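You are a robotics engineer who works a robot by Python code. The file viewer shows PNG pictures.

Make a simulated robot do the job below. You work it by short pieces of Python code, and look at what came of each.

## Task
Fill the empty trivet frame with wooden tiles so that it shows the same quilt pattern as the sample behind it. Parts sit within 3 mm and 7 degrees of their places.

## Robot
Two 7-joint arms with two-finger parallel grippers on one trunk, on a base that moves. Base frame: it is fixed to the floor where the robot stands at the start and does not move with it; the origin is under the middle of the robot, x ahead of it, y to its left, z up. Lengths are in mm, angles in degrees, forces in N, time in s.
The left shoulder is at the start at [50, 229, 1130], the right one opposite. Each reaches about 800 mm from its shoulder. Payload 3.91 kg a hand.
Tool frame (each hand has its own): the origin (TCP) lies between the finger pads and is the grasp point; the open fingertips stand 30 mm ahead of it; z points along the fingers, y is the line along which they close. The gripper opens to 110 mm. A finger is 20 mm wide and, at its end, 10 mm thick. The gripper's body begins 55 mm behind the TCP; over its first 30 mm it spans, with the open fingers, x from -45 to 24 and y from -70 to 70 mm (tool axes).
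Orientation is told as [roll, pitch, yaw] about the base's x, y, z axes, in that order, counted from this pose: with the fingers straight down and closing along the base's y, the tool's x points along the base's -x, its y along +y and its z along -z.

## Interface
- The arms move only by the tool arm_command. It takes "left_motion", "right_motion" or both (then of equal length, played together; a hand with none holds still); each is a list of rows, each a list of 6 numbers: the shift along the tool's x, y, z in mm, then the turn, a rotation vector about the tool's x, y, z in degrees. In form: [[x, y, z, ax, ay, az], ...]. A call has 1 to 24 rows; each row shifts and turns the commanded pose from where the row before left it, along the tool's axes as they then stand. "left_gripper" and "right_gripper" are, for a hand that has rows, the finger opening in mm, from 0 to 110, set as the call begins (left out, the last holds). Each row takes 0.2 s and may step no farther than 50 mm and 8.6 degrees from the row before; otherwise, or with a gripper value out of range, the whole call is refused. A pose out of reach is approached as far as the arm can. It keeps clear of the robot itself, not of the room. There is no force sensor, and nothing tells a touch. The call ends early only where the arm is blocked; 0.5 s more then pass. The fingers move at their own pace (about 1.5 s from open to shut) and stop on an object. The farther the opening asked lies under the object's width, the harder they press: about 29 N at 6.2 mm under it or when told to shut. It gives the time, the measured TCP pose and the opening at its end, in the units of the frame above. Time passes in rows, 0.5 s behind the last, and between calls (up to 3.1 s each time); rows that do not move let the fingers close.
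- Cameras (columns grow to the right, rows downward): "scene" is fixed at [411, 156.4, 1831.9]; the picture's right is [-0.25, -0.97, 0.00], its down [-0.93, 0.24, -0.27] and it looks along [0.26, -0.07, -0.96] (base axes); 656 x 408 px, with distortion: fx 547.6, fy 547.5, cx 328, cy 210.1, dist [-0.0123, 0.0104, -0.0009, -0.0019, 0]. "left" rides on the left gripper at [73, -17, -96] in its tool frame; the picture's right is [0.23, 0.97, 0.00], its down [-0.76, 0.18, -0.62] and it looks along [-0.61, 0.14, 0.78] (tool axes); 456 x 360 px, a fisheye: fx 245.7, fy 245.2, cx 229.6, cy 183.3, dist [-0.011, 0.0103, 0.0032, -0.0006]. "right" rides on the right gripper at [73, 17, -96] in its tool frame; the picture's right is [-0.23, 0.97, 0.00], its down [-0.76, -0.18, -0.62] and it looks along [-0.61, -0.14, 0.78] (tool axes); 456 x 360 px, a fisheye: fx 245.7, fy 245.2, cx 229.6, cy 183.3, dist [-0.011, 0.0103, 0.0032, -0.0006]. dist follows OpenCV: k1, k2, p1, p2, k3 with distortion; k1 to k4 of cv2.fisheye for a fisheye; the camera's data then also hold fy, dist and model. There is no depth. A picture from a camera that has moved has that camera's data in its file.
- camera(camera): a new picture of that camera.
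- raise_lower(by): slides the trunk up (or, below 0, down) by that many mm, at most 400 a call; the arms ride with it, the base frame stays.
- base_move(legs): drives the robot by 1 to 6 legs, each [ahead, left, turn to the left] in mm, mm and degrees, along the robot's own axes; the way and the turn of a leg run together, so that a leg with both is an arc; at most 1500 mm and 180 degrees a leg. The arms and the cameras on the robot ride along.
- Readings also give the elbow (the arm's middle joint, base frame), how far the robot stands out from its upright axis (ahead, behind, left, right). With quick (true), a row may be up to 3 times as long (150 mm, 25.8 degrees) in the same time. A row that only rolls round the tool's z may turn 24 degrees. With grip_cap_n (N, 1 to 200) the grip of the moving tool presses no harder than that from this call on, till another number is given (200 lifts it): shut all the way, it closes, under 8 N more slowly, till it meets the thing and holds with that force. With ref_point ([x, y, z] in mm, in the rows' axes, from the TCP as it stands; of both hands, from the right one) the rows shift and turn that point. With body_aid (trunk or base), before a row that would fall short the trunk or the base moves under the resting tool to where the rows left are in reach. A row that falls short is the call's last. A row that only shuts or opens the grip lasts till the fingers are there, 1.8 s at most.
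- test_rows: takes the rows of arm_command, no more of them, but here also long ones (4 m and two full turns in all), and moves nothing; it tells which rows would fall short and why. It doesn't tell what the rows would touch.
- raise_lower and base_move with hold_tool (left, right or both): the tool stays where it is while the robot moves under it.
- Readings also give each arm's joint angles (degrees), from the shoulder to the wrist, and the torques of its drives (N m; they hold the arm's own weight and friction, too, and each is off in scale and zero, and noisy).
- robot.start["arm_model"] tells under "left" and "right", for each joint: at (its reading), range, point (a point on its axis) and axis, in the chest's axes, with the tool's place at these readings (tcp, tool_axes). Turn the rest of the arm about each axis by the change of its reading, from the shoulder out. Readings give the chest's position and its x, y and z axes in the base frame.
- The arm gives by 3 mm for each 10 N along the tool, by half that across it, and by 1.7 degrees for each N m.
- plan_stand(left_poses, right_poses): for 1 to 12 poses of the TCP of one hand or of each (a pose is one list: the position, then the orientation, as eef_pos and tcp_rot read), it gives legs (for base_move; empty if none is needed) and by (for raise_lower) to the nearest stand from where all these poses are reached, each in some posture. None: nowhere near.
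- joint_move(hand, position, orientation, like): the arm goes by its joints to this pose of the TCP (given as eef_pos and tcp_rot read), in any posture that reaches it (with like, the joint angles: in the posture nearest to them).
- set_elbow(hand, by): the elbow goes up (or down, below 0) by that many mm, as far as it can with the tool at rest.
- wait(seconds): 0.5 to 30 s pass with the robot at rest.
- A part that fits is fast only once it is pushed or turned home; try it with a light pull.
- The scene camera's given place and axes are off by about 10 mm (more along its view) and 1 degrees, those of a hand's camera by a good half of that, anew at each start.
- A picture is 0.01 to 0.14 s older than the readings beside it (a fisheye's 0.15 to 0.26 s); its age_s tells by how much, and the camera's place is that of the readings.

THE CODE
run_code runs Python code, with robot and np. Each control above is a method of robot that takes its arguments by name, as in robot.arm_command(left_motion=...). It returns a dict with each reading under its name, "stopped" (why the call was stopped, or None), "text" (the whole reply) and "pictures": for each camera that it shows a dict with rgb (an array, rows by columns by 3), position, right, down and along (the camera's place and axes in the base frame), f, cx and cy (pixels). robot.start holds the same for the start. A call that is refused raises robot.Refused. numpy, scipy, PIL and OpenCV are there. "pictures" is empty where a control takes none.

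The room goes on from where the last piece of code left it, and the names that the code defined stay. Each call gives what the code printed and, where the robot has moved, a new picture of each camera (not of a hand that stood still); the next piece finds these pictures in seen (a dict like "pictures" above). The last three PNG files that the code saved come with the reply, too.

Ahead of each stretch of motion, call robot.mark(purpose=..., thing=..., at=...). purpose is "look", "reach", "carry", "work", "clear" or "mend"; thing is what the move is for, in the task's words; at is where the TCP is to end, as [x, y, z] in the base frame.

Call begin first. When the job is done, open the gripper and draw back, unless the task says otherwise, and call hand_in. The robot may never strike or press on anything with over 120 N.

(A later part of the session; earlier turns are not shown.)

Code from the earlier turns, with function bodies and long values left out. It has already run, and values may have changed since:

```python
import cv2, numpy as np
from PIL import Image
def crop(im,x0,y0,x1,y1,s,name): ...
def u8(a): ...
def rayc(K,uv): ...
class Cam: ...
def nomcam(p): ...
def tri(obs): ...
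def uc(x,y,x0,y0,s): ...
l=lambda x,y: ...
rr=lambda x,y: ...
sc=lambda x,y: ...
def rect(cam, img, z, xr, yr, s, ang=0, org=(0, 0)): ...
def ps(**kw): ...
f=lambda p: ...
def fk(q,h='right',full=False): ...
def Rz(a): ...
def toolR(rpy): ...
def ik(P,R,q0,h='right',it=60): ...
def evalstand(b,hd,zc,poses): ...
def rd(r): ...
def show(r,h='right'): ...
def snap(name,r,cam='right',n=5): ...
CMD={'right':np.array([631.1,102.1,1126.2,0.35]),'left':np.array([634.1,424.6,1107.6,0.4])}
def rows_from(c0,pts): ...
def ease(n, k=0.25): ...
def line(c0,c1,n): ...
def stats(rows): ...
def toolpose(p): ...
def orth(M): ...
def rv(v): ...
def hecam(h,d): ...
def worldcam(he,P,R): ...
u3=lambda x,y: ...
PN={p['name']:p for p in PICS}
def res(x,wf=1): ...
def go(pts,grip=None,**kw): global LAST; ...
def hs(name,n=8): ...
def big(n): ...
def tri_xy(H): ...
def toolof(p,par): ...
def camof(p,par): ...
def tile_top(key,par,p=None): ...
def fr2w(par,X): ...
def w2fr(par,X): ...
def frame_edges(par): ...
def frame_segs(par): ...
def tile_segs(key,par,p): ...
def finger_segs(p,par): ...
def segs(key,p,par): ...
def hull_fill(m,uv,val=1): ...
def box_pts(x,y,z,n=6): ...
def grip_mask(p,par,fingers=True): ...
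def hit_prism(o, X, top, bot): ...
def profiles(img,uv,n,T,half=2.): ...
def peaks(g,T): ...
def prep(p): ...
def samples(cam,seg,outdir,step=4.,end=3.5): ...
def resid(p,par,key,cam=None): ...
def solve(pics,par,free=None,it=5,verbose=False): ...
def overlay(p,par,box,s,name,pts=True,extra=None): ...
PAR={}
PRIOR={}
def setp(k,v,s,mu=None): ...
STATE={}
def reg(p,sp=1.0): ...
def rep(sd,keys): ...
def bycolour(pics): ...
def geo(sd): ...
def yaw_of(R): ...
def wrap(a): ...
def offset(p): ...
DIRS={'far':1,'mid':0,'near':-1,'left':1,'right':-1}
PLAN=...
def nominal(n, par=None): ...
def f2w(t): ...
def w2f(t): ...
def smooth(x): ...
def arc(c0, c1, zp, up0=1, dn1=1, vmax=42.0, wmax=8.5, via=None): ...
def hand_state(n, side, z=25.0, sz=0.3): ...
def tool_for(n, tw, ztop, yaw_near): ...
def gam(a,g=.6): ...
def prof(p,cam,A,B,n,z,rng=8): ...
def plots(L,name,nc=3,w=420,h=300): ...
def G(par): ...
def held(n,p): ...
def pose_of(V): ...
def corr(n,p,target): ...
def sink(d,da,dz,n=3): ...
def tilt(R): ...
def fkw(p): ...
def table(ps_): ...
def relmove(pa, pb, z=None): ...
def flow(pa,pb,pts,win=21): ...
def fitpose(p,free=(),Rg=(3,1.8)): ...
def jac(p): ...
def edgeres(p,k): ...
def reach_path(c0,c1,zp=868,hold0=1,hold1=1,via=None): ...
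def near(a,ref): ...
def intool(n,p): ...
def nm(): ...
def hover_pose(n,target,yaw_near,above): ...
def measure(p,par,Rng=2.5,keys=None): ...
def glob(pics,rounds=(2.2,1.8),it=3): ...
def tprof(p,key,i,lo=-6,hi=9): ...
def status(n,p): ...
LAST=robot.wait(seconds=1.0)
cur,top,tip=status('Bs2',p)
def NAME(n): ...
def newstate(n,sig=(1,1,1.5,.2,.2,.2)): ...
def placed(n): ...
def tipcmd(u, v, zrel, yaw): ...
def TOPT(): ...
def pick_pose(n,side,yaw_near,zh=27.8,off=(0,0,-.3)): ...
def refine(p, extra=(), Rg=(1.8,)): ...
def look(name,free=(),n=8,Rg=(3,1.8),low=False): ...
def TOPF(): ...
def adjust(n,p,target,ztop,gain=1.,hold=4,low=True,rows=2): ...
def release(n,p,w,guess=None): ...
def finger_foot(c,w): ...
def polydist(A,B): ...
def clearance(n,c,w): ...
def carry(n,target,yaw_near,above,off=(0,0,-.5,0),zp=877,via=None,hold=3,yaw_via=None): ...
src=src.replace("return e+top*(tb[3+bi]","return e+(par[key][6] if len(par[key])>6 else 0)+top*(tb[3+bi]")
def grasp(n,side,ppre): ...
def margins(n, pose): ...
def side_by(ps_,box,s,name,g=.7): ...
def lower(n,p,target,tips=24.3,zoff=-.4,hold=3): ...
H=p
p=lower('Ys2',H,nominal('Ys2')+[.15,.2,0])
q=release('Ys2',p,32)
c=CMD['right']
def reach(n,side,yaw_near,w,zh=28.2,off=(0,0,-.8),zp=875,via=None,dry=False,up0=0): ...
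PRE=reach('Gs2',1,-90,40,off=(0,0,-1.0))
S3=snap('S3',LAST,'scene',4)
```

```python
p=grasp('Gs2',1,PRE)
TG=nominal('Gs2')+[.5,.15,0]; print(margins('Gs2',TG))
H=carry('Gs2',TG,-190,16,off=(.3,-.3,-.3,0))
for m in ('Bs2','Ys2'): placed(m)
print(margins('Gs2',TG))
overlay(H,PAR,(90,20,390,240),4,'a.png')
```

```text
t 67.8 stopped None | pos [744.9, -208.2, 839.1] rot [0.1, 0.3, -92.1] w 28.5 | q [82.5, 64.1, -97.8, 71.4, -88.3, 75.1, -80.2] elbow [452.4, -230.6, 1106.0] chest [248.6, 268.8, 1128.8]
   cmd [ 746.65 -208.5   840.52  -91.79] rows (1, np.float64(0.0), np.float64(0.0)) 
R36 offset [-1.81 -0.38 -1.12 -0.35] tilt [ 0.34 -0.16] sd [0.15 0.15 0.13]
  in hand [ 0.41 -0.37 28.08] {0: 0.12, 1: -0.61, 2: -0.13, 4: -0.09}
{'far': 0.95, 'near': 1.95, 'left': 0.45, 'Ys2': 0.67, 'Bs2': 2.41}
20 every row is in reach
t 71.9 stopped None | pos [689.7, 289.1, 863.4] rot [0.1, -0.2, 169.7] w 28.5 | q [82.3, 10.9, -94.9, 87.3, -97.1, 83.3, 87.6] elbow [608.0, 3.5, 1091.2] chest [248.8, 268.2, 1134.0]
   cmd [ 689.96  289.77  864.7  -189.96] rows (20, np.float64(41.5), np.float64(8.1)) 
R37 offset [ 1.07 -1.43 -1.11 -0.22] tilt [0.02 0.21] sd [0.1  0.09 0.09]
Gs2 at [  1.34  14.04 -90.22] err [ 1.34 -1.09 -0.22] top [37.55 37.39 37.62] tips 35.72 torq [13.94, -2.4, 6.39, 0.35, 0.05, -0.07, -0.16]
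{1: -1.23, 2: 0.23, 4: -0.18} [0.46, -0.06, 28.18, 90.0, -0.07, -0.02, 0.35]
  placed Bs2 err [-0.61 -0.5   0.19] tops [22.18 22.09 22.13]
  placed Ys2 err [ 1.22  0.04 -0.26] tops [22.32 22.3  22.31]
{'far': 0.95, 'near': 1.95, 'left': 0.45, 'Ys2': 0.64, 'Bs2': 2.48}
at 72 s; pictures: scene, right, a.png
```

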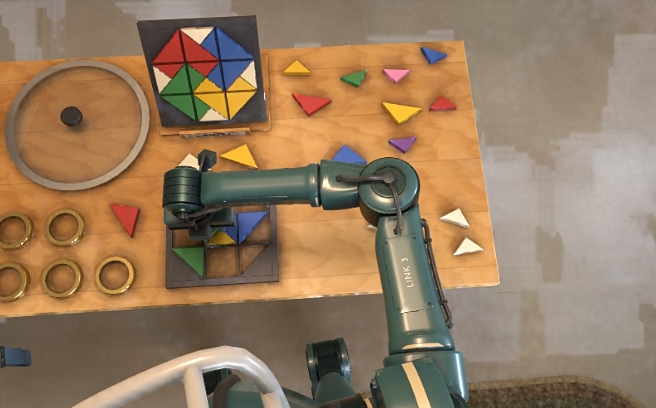

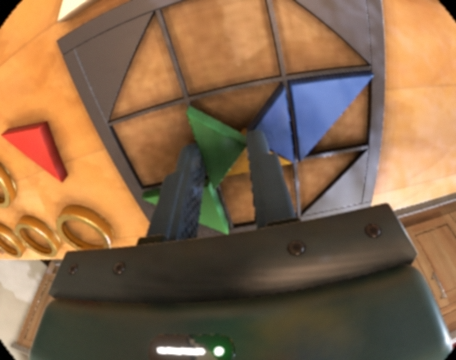

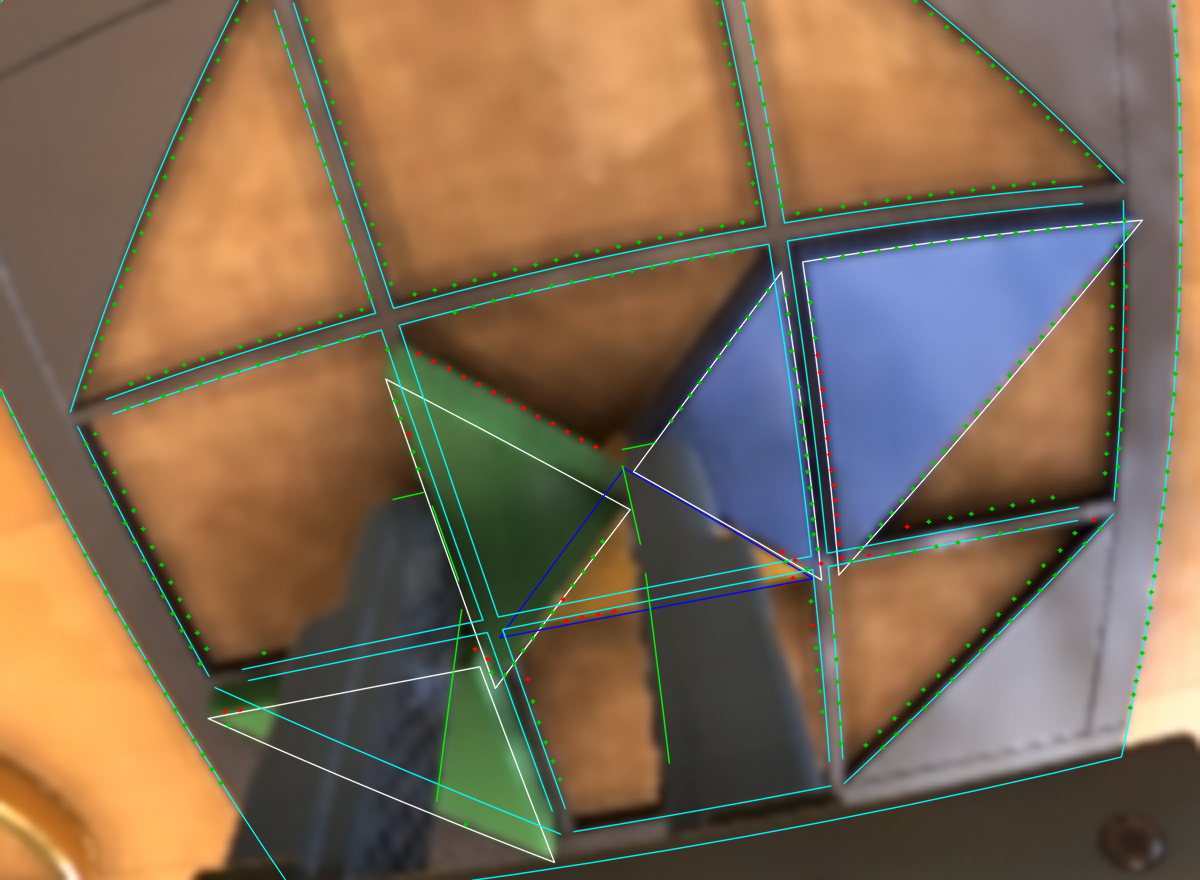

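```python
src=src.replace("np.minimum(np.abs(sl),1)),tb[2])","np.minimum(np.abs(sl),1)),tb[13] if '@hand' in key else tb[2])"); exec(src)
setp('tb',np.r_[PAR['tb'],.15],np.r_[PRIOR['tb'][1],.3],np.zeros(14))
refine(H); status('Gs2',H); print(edgeres(H,'Gs2@hand'),PAR['Gs2@hand'].round(2).tolist())
TG=nominal('Gs2')+[.55,.05,0]; print(margins('Gs2',TG))
p=lower('Gs2',H,TG,tips=24.4,zoff=-1.0)
overlay(p,PAR,(150,70,320,230),6,'a.png')
```

```text
Gs2 at [  1.43  14.2  -90.22] err [ 1.43 -0.93 -0.22] top [37.55 37.45 37.67] tips 35.73 torq [13.94, -2.4, 6.39, 0.35, 0.05, -0.07, -0.16]
{0: -0.0, 2: 0.29, 4: 0.17} [0.54, -0.25, 28.17, 90.01, -0.01, 0.0, -0.29]
{'far': 0.9, 'near': 2.0, 'left': 0.55, 'Ys2': 0.68, 'Bs2': 2.47}
t 73.4 stopped None | pos [688.0, 289.2, 854.1] rot [0.1, -0.2, 169.8] w 28.5 | q [81.4, 10.7, -95.6, 86.9, -98.0, 82.4, 87.5] elbow [606.7, 3.0, 1085.3] chest [248.8, 268.2, 1134.0]
   cmd [ 689.27  290.88  853.3  -189.74] rows (7, np.float64(4.6), np.float64(0.2)) 
R38 offset [ 1.02 -2.08 -0.24 -0.42] tilt [0.07 0.21] sd [0.08 0.08 0.08]
Gs2 at [  0.6   14.63 -90.34] err [ 0.6  -0.5  -0.34] top [27.01 26.9  27.14] tips 25.19 torq [13.43, -2.39, 6.36, 0.73, 0.01, -0.08, -0.13]
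{0: 0.11, 2: -0.01, 4: 0.12} {'far': 0.77, 'near': 2.13, 'left': 0.93, 'Ys2': 0.42, 'Bs2': 2.12}
at 73 s; pictures: scene, right, a.png
```

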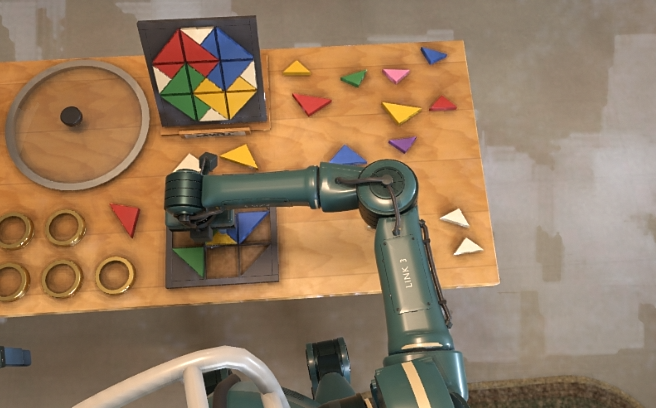

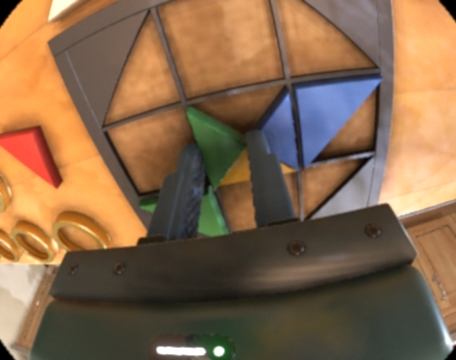

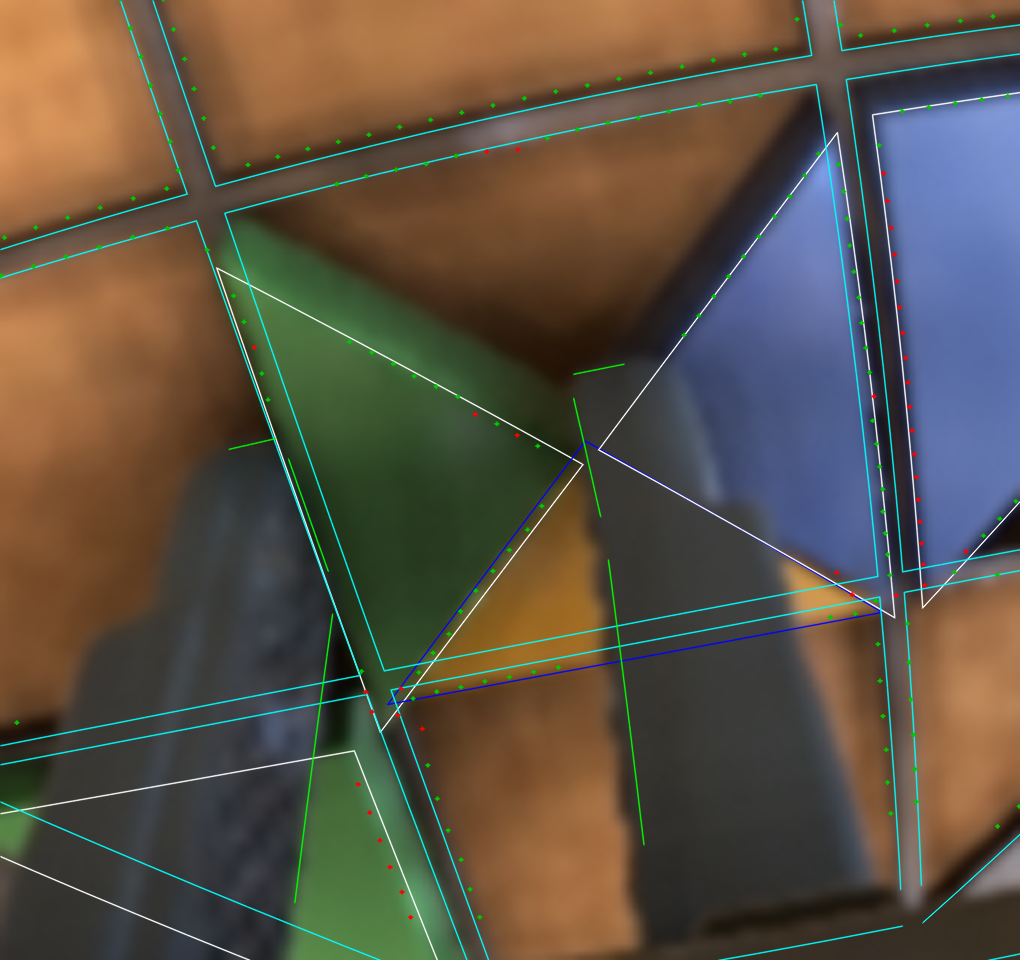

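```python
def nudge(n,p,target,tips=24.2,gain=1.,hold=2):
    d,da,zt_,cur=corr(n,p,target); P,R=toolof(p,PAR); tip=w2fr(PAR,P+30*R[:,2])[0,2]
    c=CMD['right']+np.r_[d*gain,tips-tip,da]; go([c]*(1+hold)); q=look(nm(),low=True); cur,_,_=status(n,q); print(margins(n,cur)); return q
def let_go(n,p,w,up=14,others=()):
    cur,top,tip=status(n,p); key=n+'@frame'
    for m in others: newstate(m,(.35,.35,.7,.12,.12,.12))
    setp(key,np.r_[f2w(cur),22.35-G(PAR)['hf']-G(PAR)['th'],0,0],[1.2,1.2,1.5,.2,.2,.2]); STATE[n]=key
    c=CMD['right'].copy(); robot.mark(purpose='clear',thing=NAME(n),at=[float(x) for x in c[:3]+[0,0,up]])
    go([c,c,c+[0,0,up*.3,0],c+[0,0,up*.8,0],c+[0,0,up,0]],grip=w)
    q=look(nm(),free=[key],Rg=(3.5,2.2,1.8)); placed(n)
    for m in others: placed(m)
    print(edgeres(q,key) if key in q['meas'] else 'unseen',margins(n,w2f(PAR[key]))); return q
p=nudge('Gs2',p,TG+[0,.15,0])
cur=pose_of(held('Gs2',p)[1]); assert min(margins('Gs2',cur).values())>.1
q=let_go('Gs2',p,32,others=['Bs2','Ys2'])
overlay(q,PAR,(150,50,330,230),6,'a.png'); side_by([p,q],(170,70,300,220),5,'b.png')
```

```text
t 74.1 stopped None | pos [689.4, 291.4, 852.3] rot [0.0, -0.4, 170.4] w 28.5 | q [81.3, 10.5, -95.6, 86.4, -97.9, 82.3, 86.8] elbow [604.1, 6.0, 1083.9] chest [248.6, 268.2, 1134.0]
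   cmd [ 689.34  291.57  852.31 -189.4 ] rows (3, np.float64(1.2), np.float64(0.3)) 
R39 offset [ 1.45 -1.87 -0.13 -0.23] tilt [0.11 0.34] sd [0.08 0.07 0.08]
Gs2 at [  0.76  15.62 -89.84] err [0.76 0.49 0.16] top [26.15 25.97 26.37] tips 24.31 torq [13.68, -1.57, 6.41, -0.12, -0.31, -0.16, -0.16]
{'far': 0.73, 'near': 2.17, 'left': 0.03, 'Ys2': 1.04, 'Bs2': 3.02}
Traceback (most recent call last):
  File "code60", line 14, in <module>
    cur=pose_of(held('Gs2',p)[1]); assert min(margins('Gs2',cur).values())>.1
                                          ^^^^^^^^^^^^^^^^^^^^^^^^^^^^^^^^^^^
AssertionError
at 74 s; pictures: scene
```

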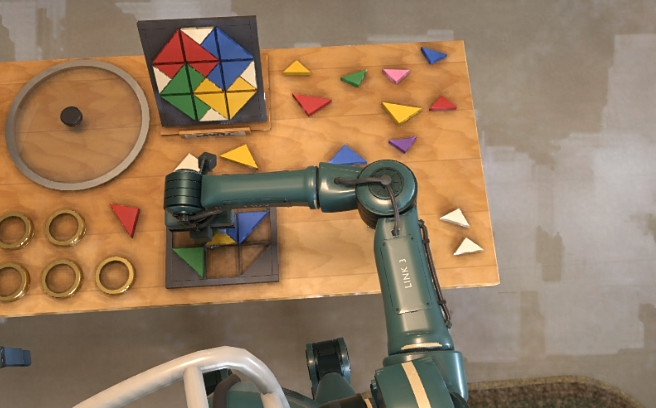

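```python
q=let_go('Gs2',p,32,others=['Bs2','Ys2'])
overlay(q,PAR,(150,50,330,230),6,'a.png'); side_by([p,q],(170,70,300,220),5,'b.png')
```

```text
Gs2 at [  0.76  15.62 -89.84] err [0.76 0.49 0.16] top [26.15 25.97 26.37] tips 24.31 torq [13.68, -1.57, 6.41, -0.12, -0.31, -0.16, -0.16]
t 75.4 stopped None | pos [689.1, 290.4, 866.2] rot [-0.1, 0.1, 170.3] w 32.5 | q [82.6, 10.8, -94.8, 87.4, -97.1, 83.6, 87.2] elbow [603.4, 4.1, 1092.2] chest [248.7, 268.2, 1134.0]
   cmd [ 689.34  291.57  866.31 -189.4 ] rows (5, np.float64(7.0), np.float64(0.0)) 
R40 offset [ 1.36 -2.28 -2.73 -0.18] tilt [ 0.01 -0.03] sd [0.1  0.09 0.09]
Gs2@frame [691.36, 289.28, -100.53, 0.73, -0.03, 0.01] +- [0.24, 0.16, 0.42, 0.2, 0.2, 0.2]
  placed Gs2 err [ 1.2  -0.13 -0.56] tops [22.38 22.37 22.4 ]
  placed Bs2 err [-0.77 -0.39  0.  ] tops [22.22 22.14 22.15]
  placed Ys2 err [ 1.24 -0.53 -0.22] tops [22.09 22.04 22.04]
{0: -0.9, 2: -0.26, 4: -0.16} {'far': 0.11, 'near': 2.79, 'left': 0.45, 'Ys2': 1.4, 'Bs2': 2.68}
at 75 s; pictures: scene, right, a.png, b.png
```

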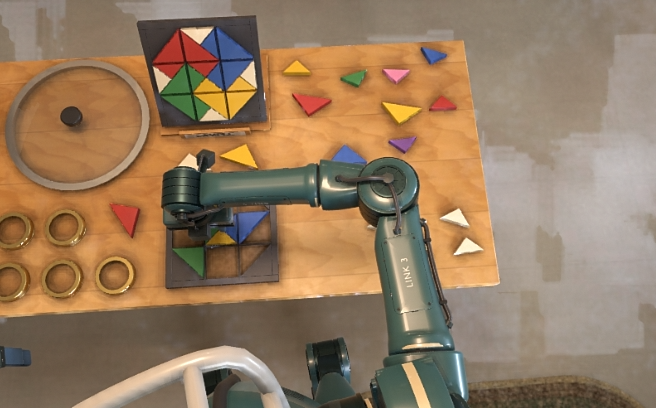

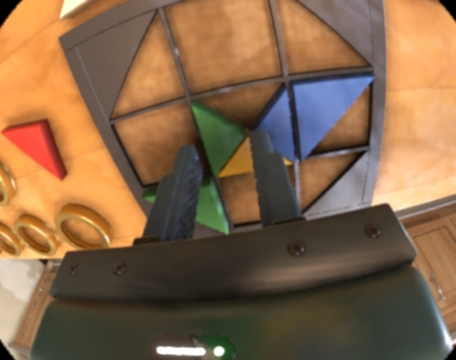

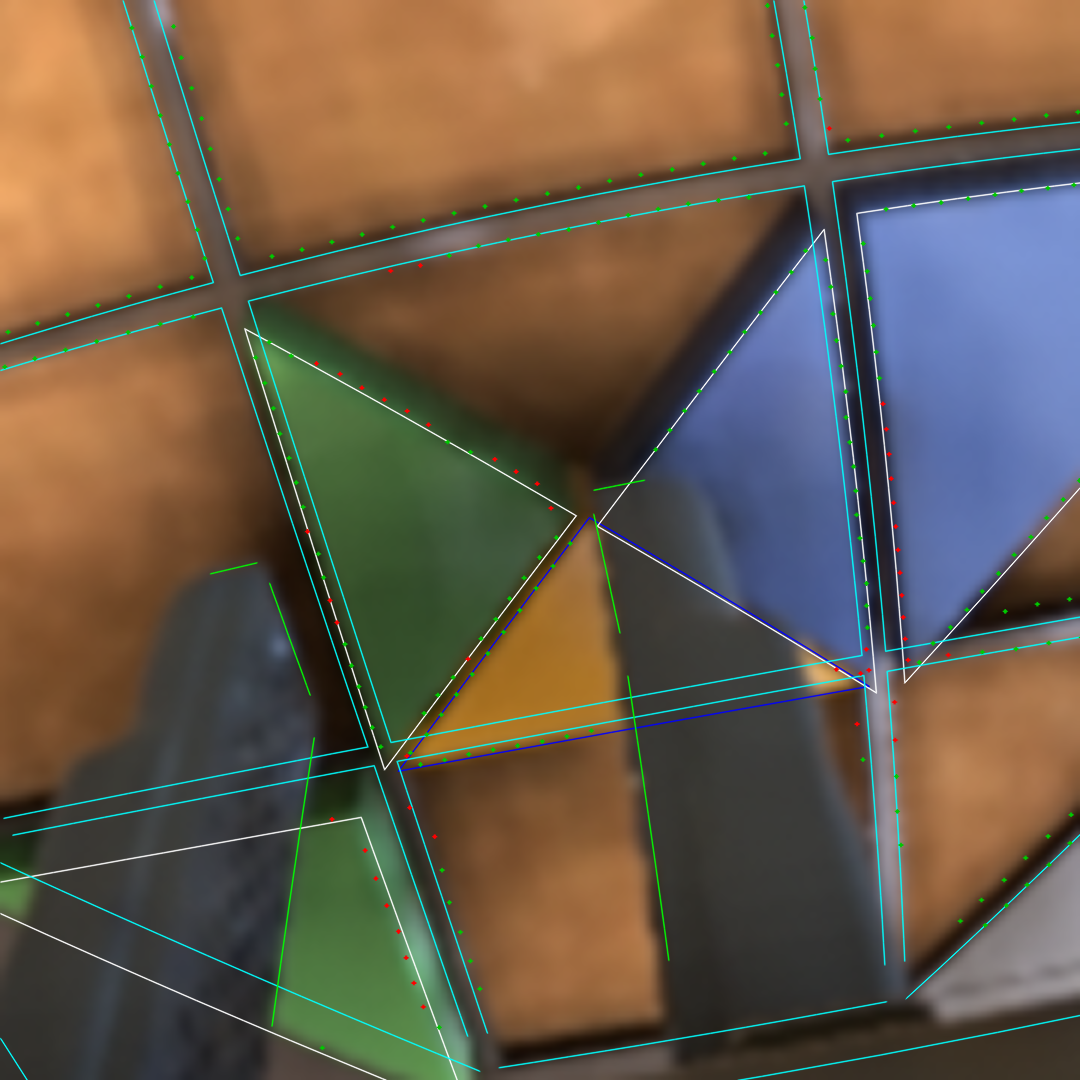

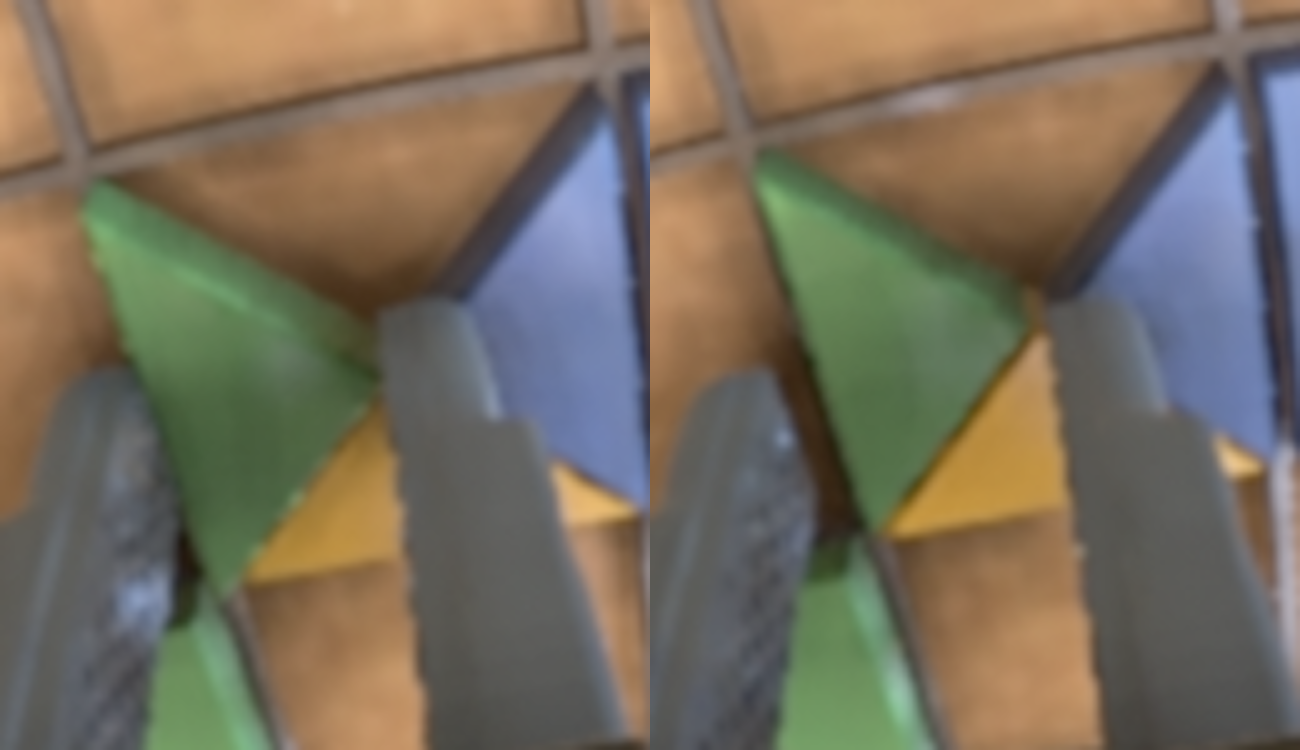

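```python
from scipy.optimize import minimize
def best_target(n,cap=1.0,pull=.03):
    def raw_m(d):
        m=margins_raw(n,nominal(n)+d); v=np.minimum(np.array(list(m.values())),cap)
        return np.log(np.exp(-v*12).sum())/12+pull*(d[0]**2+d[1]**2+d[2]**2*.5)
    o=minimize(raw_m,[0,0,0],method='Nelder-Mead',options=dict(xatol=.01,fatol=1e-4,initial_simplex=np.vstack([np.zeros(3),.5*np.eye(3)]))); return nominal(n)+o.x
def margins_raw(n,pose):
    H=81.96 if big(n) else 57.1; V=tri_xy(H)@Rz(pose[2])[:2,:2].T+pose[:2]; r_,c_,a=PLAN[n]; c=np.array([DIRS[r_],DIRS[c_]])*63.; D=V-c
    out={'far':30-D[:,0].max(),'near':30+D[:,0].min(),'left':30-D[:,1].max(),'right':30+D[:,1].min()}
    if abs(c[0]*c[1])>1: out['diag']=-(D@np.sign(c)).max()/2**.5
    for m,k in STATE.items():
        if m!=n and '@frame' in k and PLAN[m][:2]==PLAN[n][:2]:
            W=w2fr(PAR,tile_top(k,PAR)[0])[:,:2]; best=-99
            for A,B in ((V,W),(W,V)):
                for i in range(3):
                    e=A[(i+1)%3]-A[i]; nn=np.array([e[1],-e[0]])/np.linalg.norm(e); best=max(best,((B-A[i])@nn).min())
            out[m]=best
    return out
TG=best_target('Rs2'); print((TG-nominal('Rs2')).round(2),margins('Rs2',TG))
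PRE=reach('Rs2',-1,-289,40,off=(0,0,-1.0))
print(PRE['r']['text'].split('\n')[13:15])
overlay(PRE,PAR,(60,0,420,240),3.3,'a.png')
```

```text
[ 0.04 -0.88  0.  ] {'far': 0.56, 'left': 2.33, 'right': 0.57, 'Gs2': 0.63, 'Ys2': 0.56, 'Bs2': 1.43}
[ 757.4  103.   840.5 -288.9] ('frame', 37.5)
19 every row is in reach
t 79.3 stopped None | pos [756.1, 104.1, 839.0] rot [0.1, -0.1, 71.1] w 40.4 | q [78.9, 35.0, -92.3, 86.5, -98.6, 80.8, 161.6] elbow [561.9, -119.1, 1083.0] chest [249.3, 269.3, 1132.0]
   cmd [ 757.37  102.99  840.52 -288.87] rows (19, np.float64(16.6), np.float64(8.2)) 
R41 offset [-0.42 -0.83 -1.13 -0.05] tilt [ 0.1  -0.01] sd [0.12 0.14 0.12]
Rs2@table [757.77, 102.76, -18.83] +- [0.05, 0.11, 0.2]
[[ -0.81 -14.87  28.07]
 [-29.32  13.73  28.12]
 [ 27.78  13.64  28.03]] {0: 0.1, 2: 0.17, 4: -0.59, 5: -0.49}
["right joints allow a turn about the tool's z of: [10.0, -330.0]", 'trunk travel left (down, up): [-354.0, 149.0]']
at 79 s; pictures: scene, right, a.png
```

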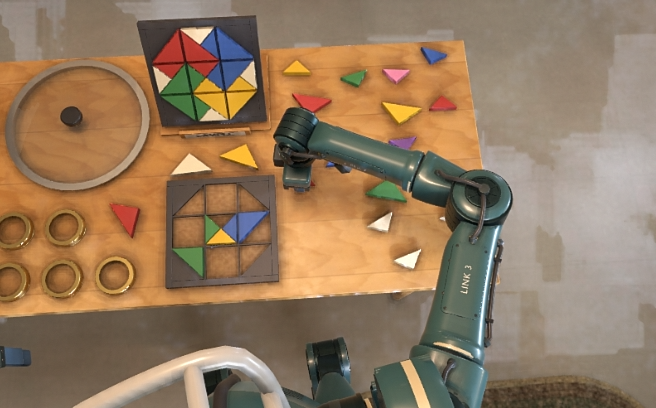

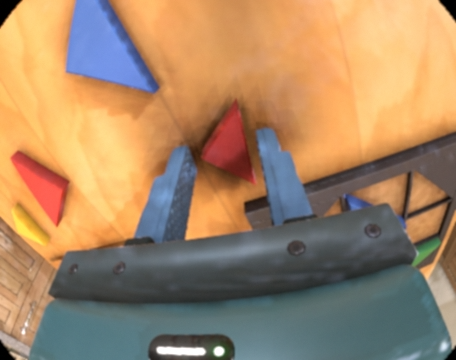

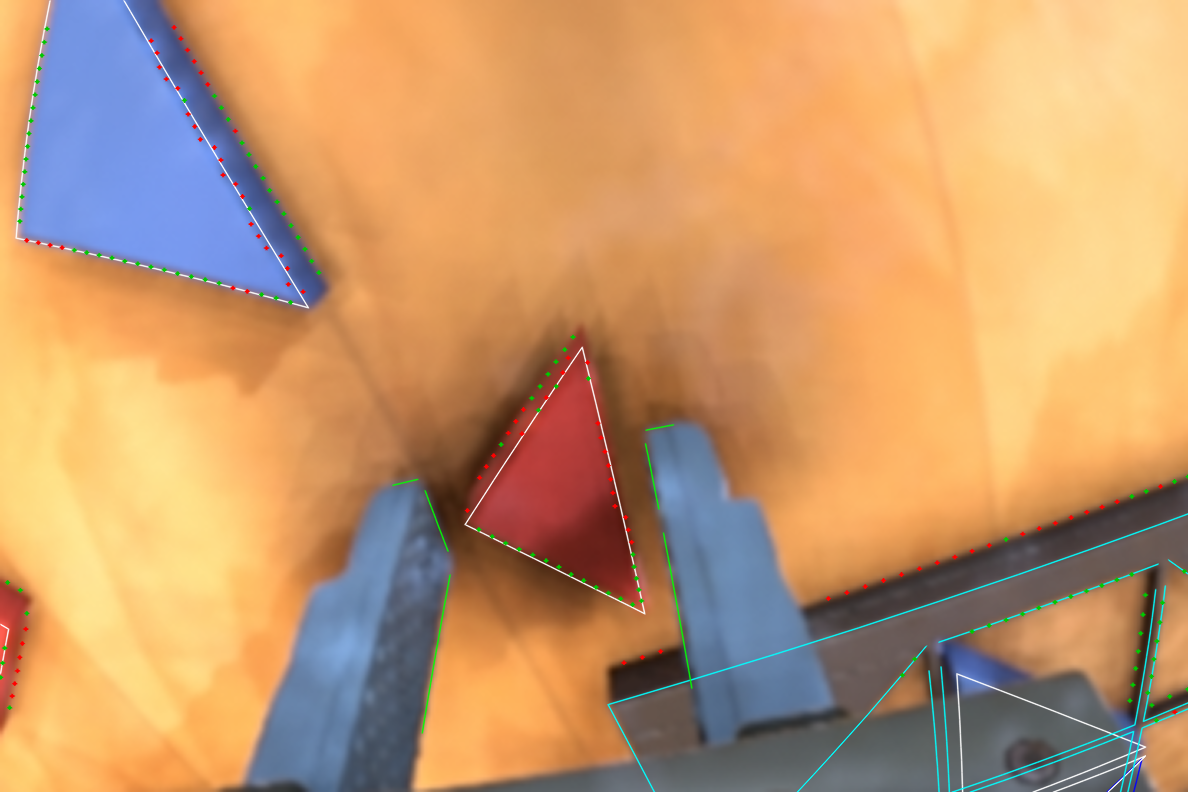

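```python
WMAX=[12.]
def carry(n,target,yaw_near,above,off=(0,0,-.5,0),zp=877,via=None,hold=3):
    tg=tool_for(n,f2w(target),TOPF()+above,yaw_near)-np.array(off)
    robot.mark(purpose='carry',thing=NAME(n),at=[float(x) for x in tg[:3]-[0,0,above-3]])
    while True:
        pts=arc(CMD['right'],tg,max(zp,tg[2]+9),dn1=2,via=via,wmax=WMAX[0]); m=len(pts)
        tr=robot.test_rows(right_motion=rows_from(CMD['right'],pts[::-1][::2][::-1] if m>24 else pts))['text']; print(m,tr); assert tr.startswith('every')
        try:
            if m>24: go(pts[:m-4]); pts=pts[m-4:]
            go((pts+[pts[-1]]*hold)[:24]); break
        except robot.Refused as e:
            print('refused',e); assert WMAX[0]>8.5; WMAX[0]=8.5
    p=look(nm(),low=True); status(n,p); print(edgeres(p,STATE[n]),PAR[STATE[n]].round(2).tolist()); return p
p=grasp('Rs2',-1,PRE)
H=carry('Rs2',TG,-100,16,off=(-.4,0,-.3,0))
for m in ('Bs2','Ys2','Gs2'): placed(m)
TG=best_target('Rs2'); print((TG-nominal('Rs2')).round(2),margins('Rs2',TG))
overlay(H,PAR,(120,30,340,230),5.5,'a.png')
```

```text
t 80.7 stopped None | pos [756.1, 104.1, 839.1] rot [0.1, -0.1, 71.1] w 28.4 | q [78.9, 35.0, -92.2, 86.5, -98.6, 80.8, 161.6] elbow [561.9, -119.1, 1083.0] chest [249.3, 269.3, 1132.0]
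   cmd [ 757.37  102.99  840.52 -288.87] rows (1, np.float64(0.0), np.float64(0.0)) 
R42 offset [-0.33 -1.16 -1.2  -0.05] tilt [0.16 0.  ] sd [0.13 0.13 0.11]
  in hand [-0.51 -0.23 28.  ] {0: -0.04, 2: -0.99, 4: 1.84, 5: -0.14}
21 every row is in reach
refused row 4 steps farther than a row can; nothing moved
28 every row is in reach
t 86.0 stopped None | pos [704.6, 265.0, 876.4] rot [0.1, -0.1, -108.6] w 28.4 | q [84.2, 14.3, -95.1, 87.5, -95.4, 83.4, 2.7] elbow [603.6, -14.1, 1106.6] chest [250.1, 267.9, 1136.8]
   cmd [ 705.58  264.08  877.   -108.48] rows (24, np.float64(18.2), np.float64(8.2)) 
t 87.4 stopped None | pos [702.7, 271.9, 864.0] rot [0.1, 0.0, -100.3] w 28.4 | q [83.8, 13.3, -95.6, 87.2, -95.9, 82.8, -4.9] elbow [605.0, -9.9, 1091.9] chest [249.0, 268.4, 1131.5]
   cmd [703.13 271.68 864.63 -99.96] rows (7, np.float64(5.9), np.float64(5.9)) 
R43 offset [ 0.03  0.25  0.36 -0.32] tilt [-0.08 -0.15] sd [0.09 0.08 0.07]
Rs2 at [ 15.65  -0.67 179.63] err [ 0.53 -0.67 -0.37] top [39.1  39.22 39.15] tips 37.11 torq [13.69, -2.26, 6.37, 0.44, 0.03, -0.09, -0.13]
{0: -0.04, 2: -0.07, 4: 0.0} [-0.58, -0.29, 27.97, -90.05, -0.01, -0.02, 0.03]
  placed Bs2 err [-0.82 -0.34 -0.01] tops [22.19 22.12 22.12]
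  placed Ys2 err [ 1.1  -0.45 -0.3 ] tops [22.09 22.04 22.04]
  placed Gs2 err [ 1.42 -0.25 -0.22] tops [22.4  22.4  22.42]
[ 0.04 -0.86 -0.  ] {'far': 0.56, 'left': 2.31, 'right': 0.59, 'Gs2': 0.55, 'Ys2': 0.69, 'Bs2': 1.44}
at 87 s; pictures: scene, right, a.png
```

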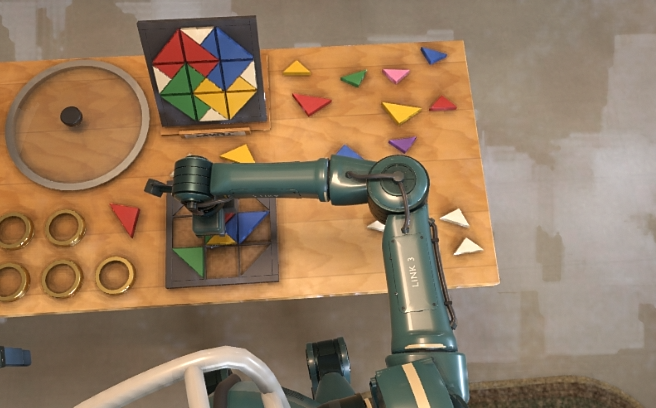

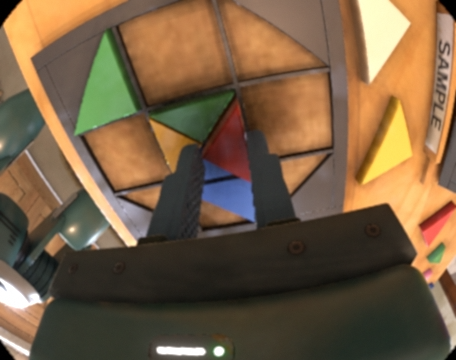

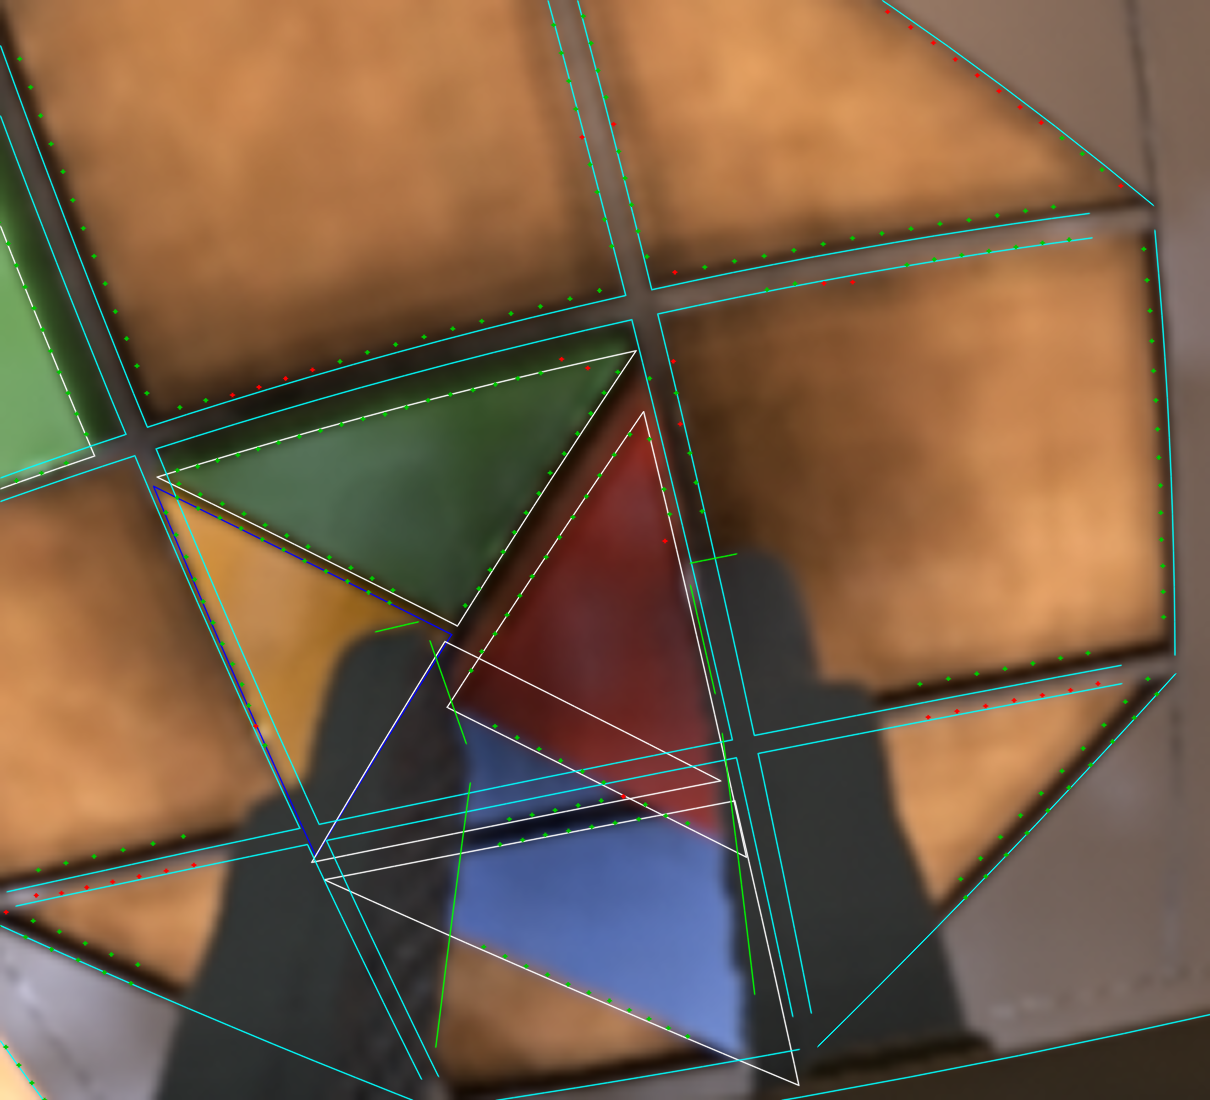

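```python
def lower(n,p,target,tips=24.4,zoff=-.5,hold=3):
    d,da,zt_,cur=corr(n,p,target); P,R=toolof(p,PAR); tip=w2fr(PAR,P+30*R[:,2])[0,2]
    dz=tips-tip+(offset(p)[2]-zoff)*.9
    pts=sink(d,da,dz,4); pts+=[pts[-1]]*hold
    go(pts); q=look(nm(),low=True); cur,_,_=status(n,q); print(edgeres(q,STATE[n]),margins(n,cur)); return q
TG=nominal('Rs2')+[-.1,-1.0,0]
p=lower('Rs2',H,TG)
overlay(p,PAR,(150,60,320,220),6,'a.png'); side_by([H,p],(170,70,300,220),5,'b.png')
```

```text
t 88.9 stopped None | pos [702.5, 271.0, 850.7] rot [0.1, -0.1, -99.8] w 28.4 | q [82.7, 13.1, -96.4, 86.5, -96.9, 81.7, -5.6] elbow [606.2, -9.8, 1090.2] chest [248.9, 268.4, 1131.5]
   cmd [702.46 271.46 852.69 -99.59] rows (7, np.float64(4.8), np.float64(0.3)) 
R44 offset [ 0.58  0.33 -0.37 -0.21] tilt [-0.13 -0.13] sd [0.08 0.06 0.07]
Rs2 at [  15.49   -0.92 -179.92] err [ 0.36 -0.92  0.08] top [26.49 26.64 26.52] tips 24.45 torq [13.63, -1.88, 6.22, 0.24, -0.1, -0.15, -0.15]
{0: -0.14, 2: 1.55, 4: -0.17} {'far': 0.2, 'left': 2.35, 'right': 0.55, 'Gs2': 0.82, 'Ys2': 0.97, 'Bs2': 1.61}
at 89 s; pictures: scene, right, a.png, b.png
```

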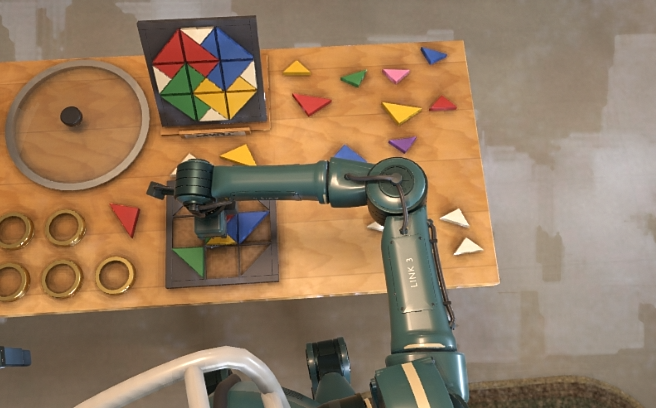

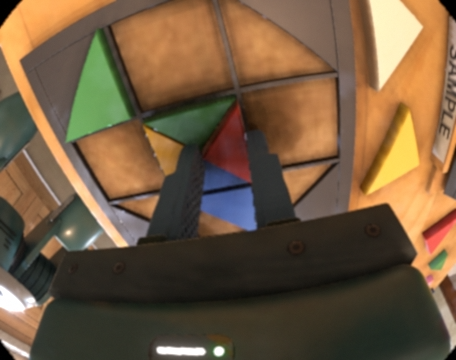

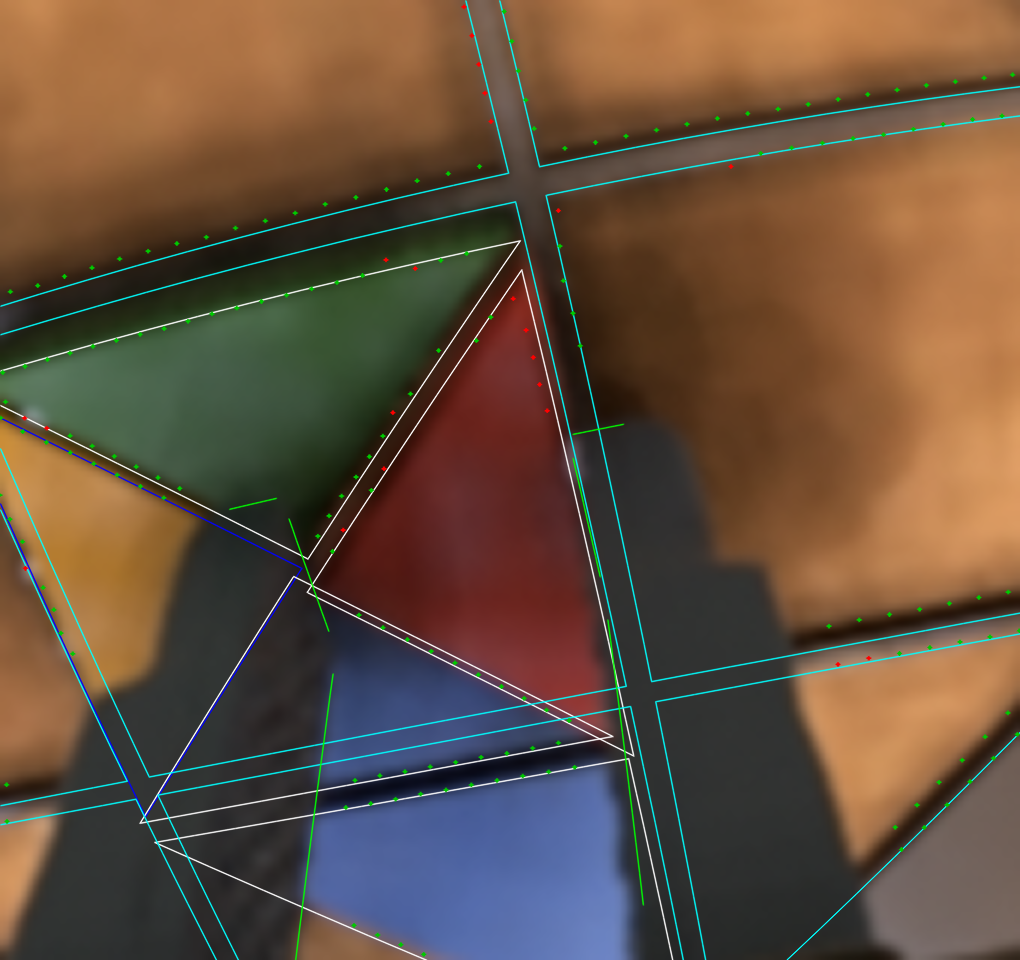

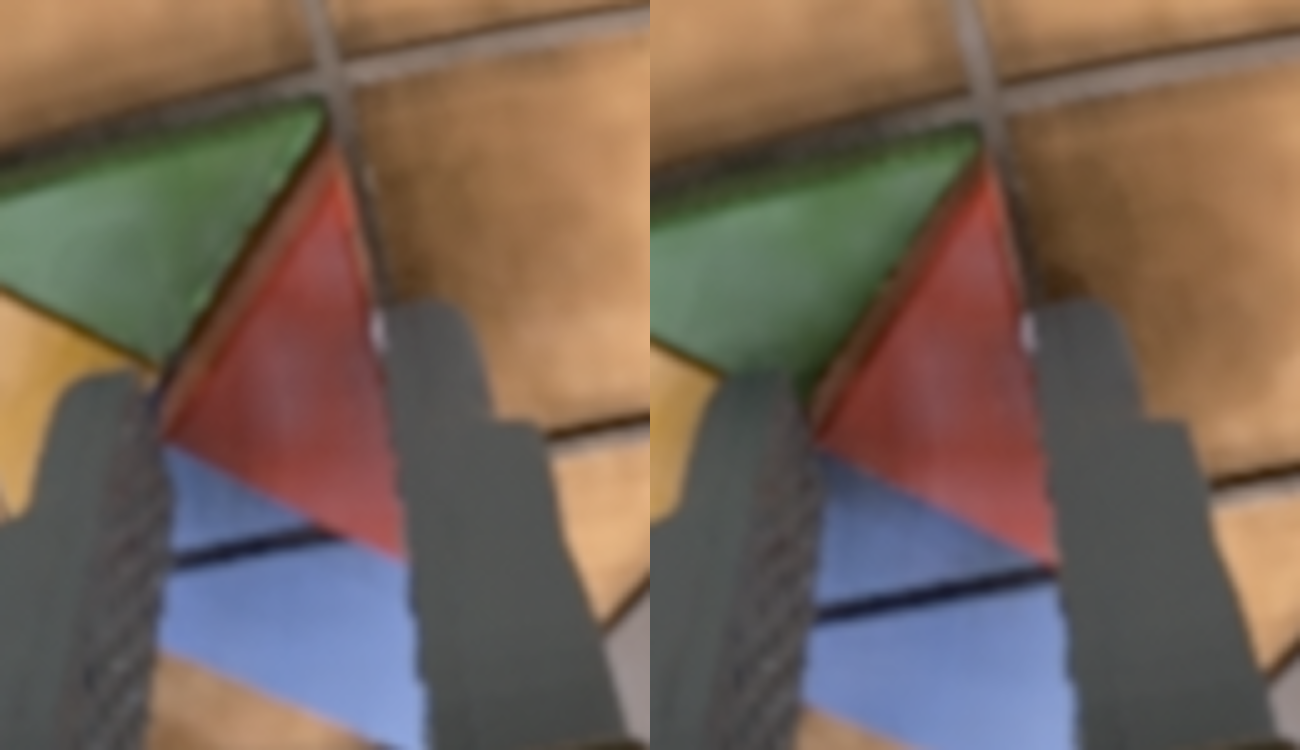

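```python
q=let_go('Rs2',p,32)
overlay(q,PAR,(130,50,330,230),6,'a.png'); side_by([p,q],(170,70,300,220),5,'b.png')
```

```text
Rs2 at [  15.49   -0.92 -179.92] err [ 0.36 -0.92  0.08] top [26.49 26.64 26.52] tips 24.45 torq [13.63, -1.88, 6.22, 0.24, -0.1, -0.15, -0.15]
t 90.3 stopped None | pos [702.1, 273.0, 866.1] rot [0.1, -0.1, -99.8] w 32.7 | q [83.9, 13.2, -95.5, 87.2, -95.8, 83.0, -5.2] elbow [603.5, -11.3, 1099.3] chest [249.0, 268.4, 1131.5]
   cmd [702.46 271.46 866.69 -99.59] rows (5, np.float64(7.0), np.float64(0.0)) 
R45 offset [-0.12  1.6  -1.2  -0.22] tilt [-0.1  -0.12] sd [0.09 0.07 0.07]
Rs2@frame [702.78, 271.44, -190.09, 0.73, 0.02, -0.01] +- [0.16, 0.2, 0.48, 0.2, 0.2, 0.2]
  placed Rs2 err [ 0.4  -0.59 -0.12] tops [22.38 22.38 22.36]
{0: -0.1, 2: -0.69, 4: -0.11} {'far': 0.13, 'left': 2.07, 'right': 0.83, 'Gs2': 0.75, 'Ys2': 0.78, 'Bs2': 1.83}
at 90 s; pictures: scene, right, a.png, b.png
```

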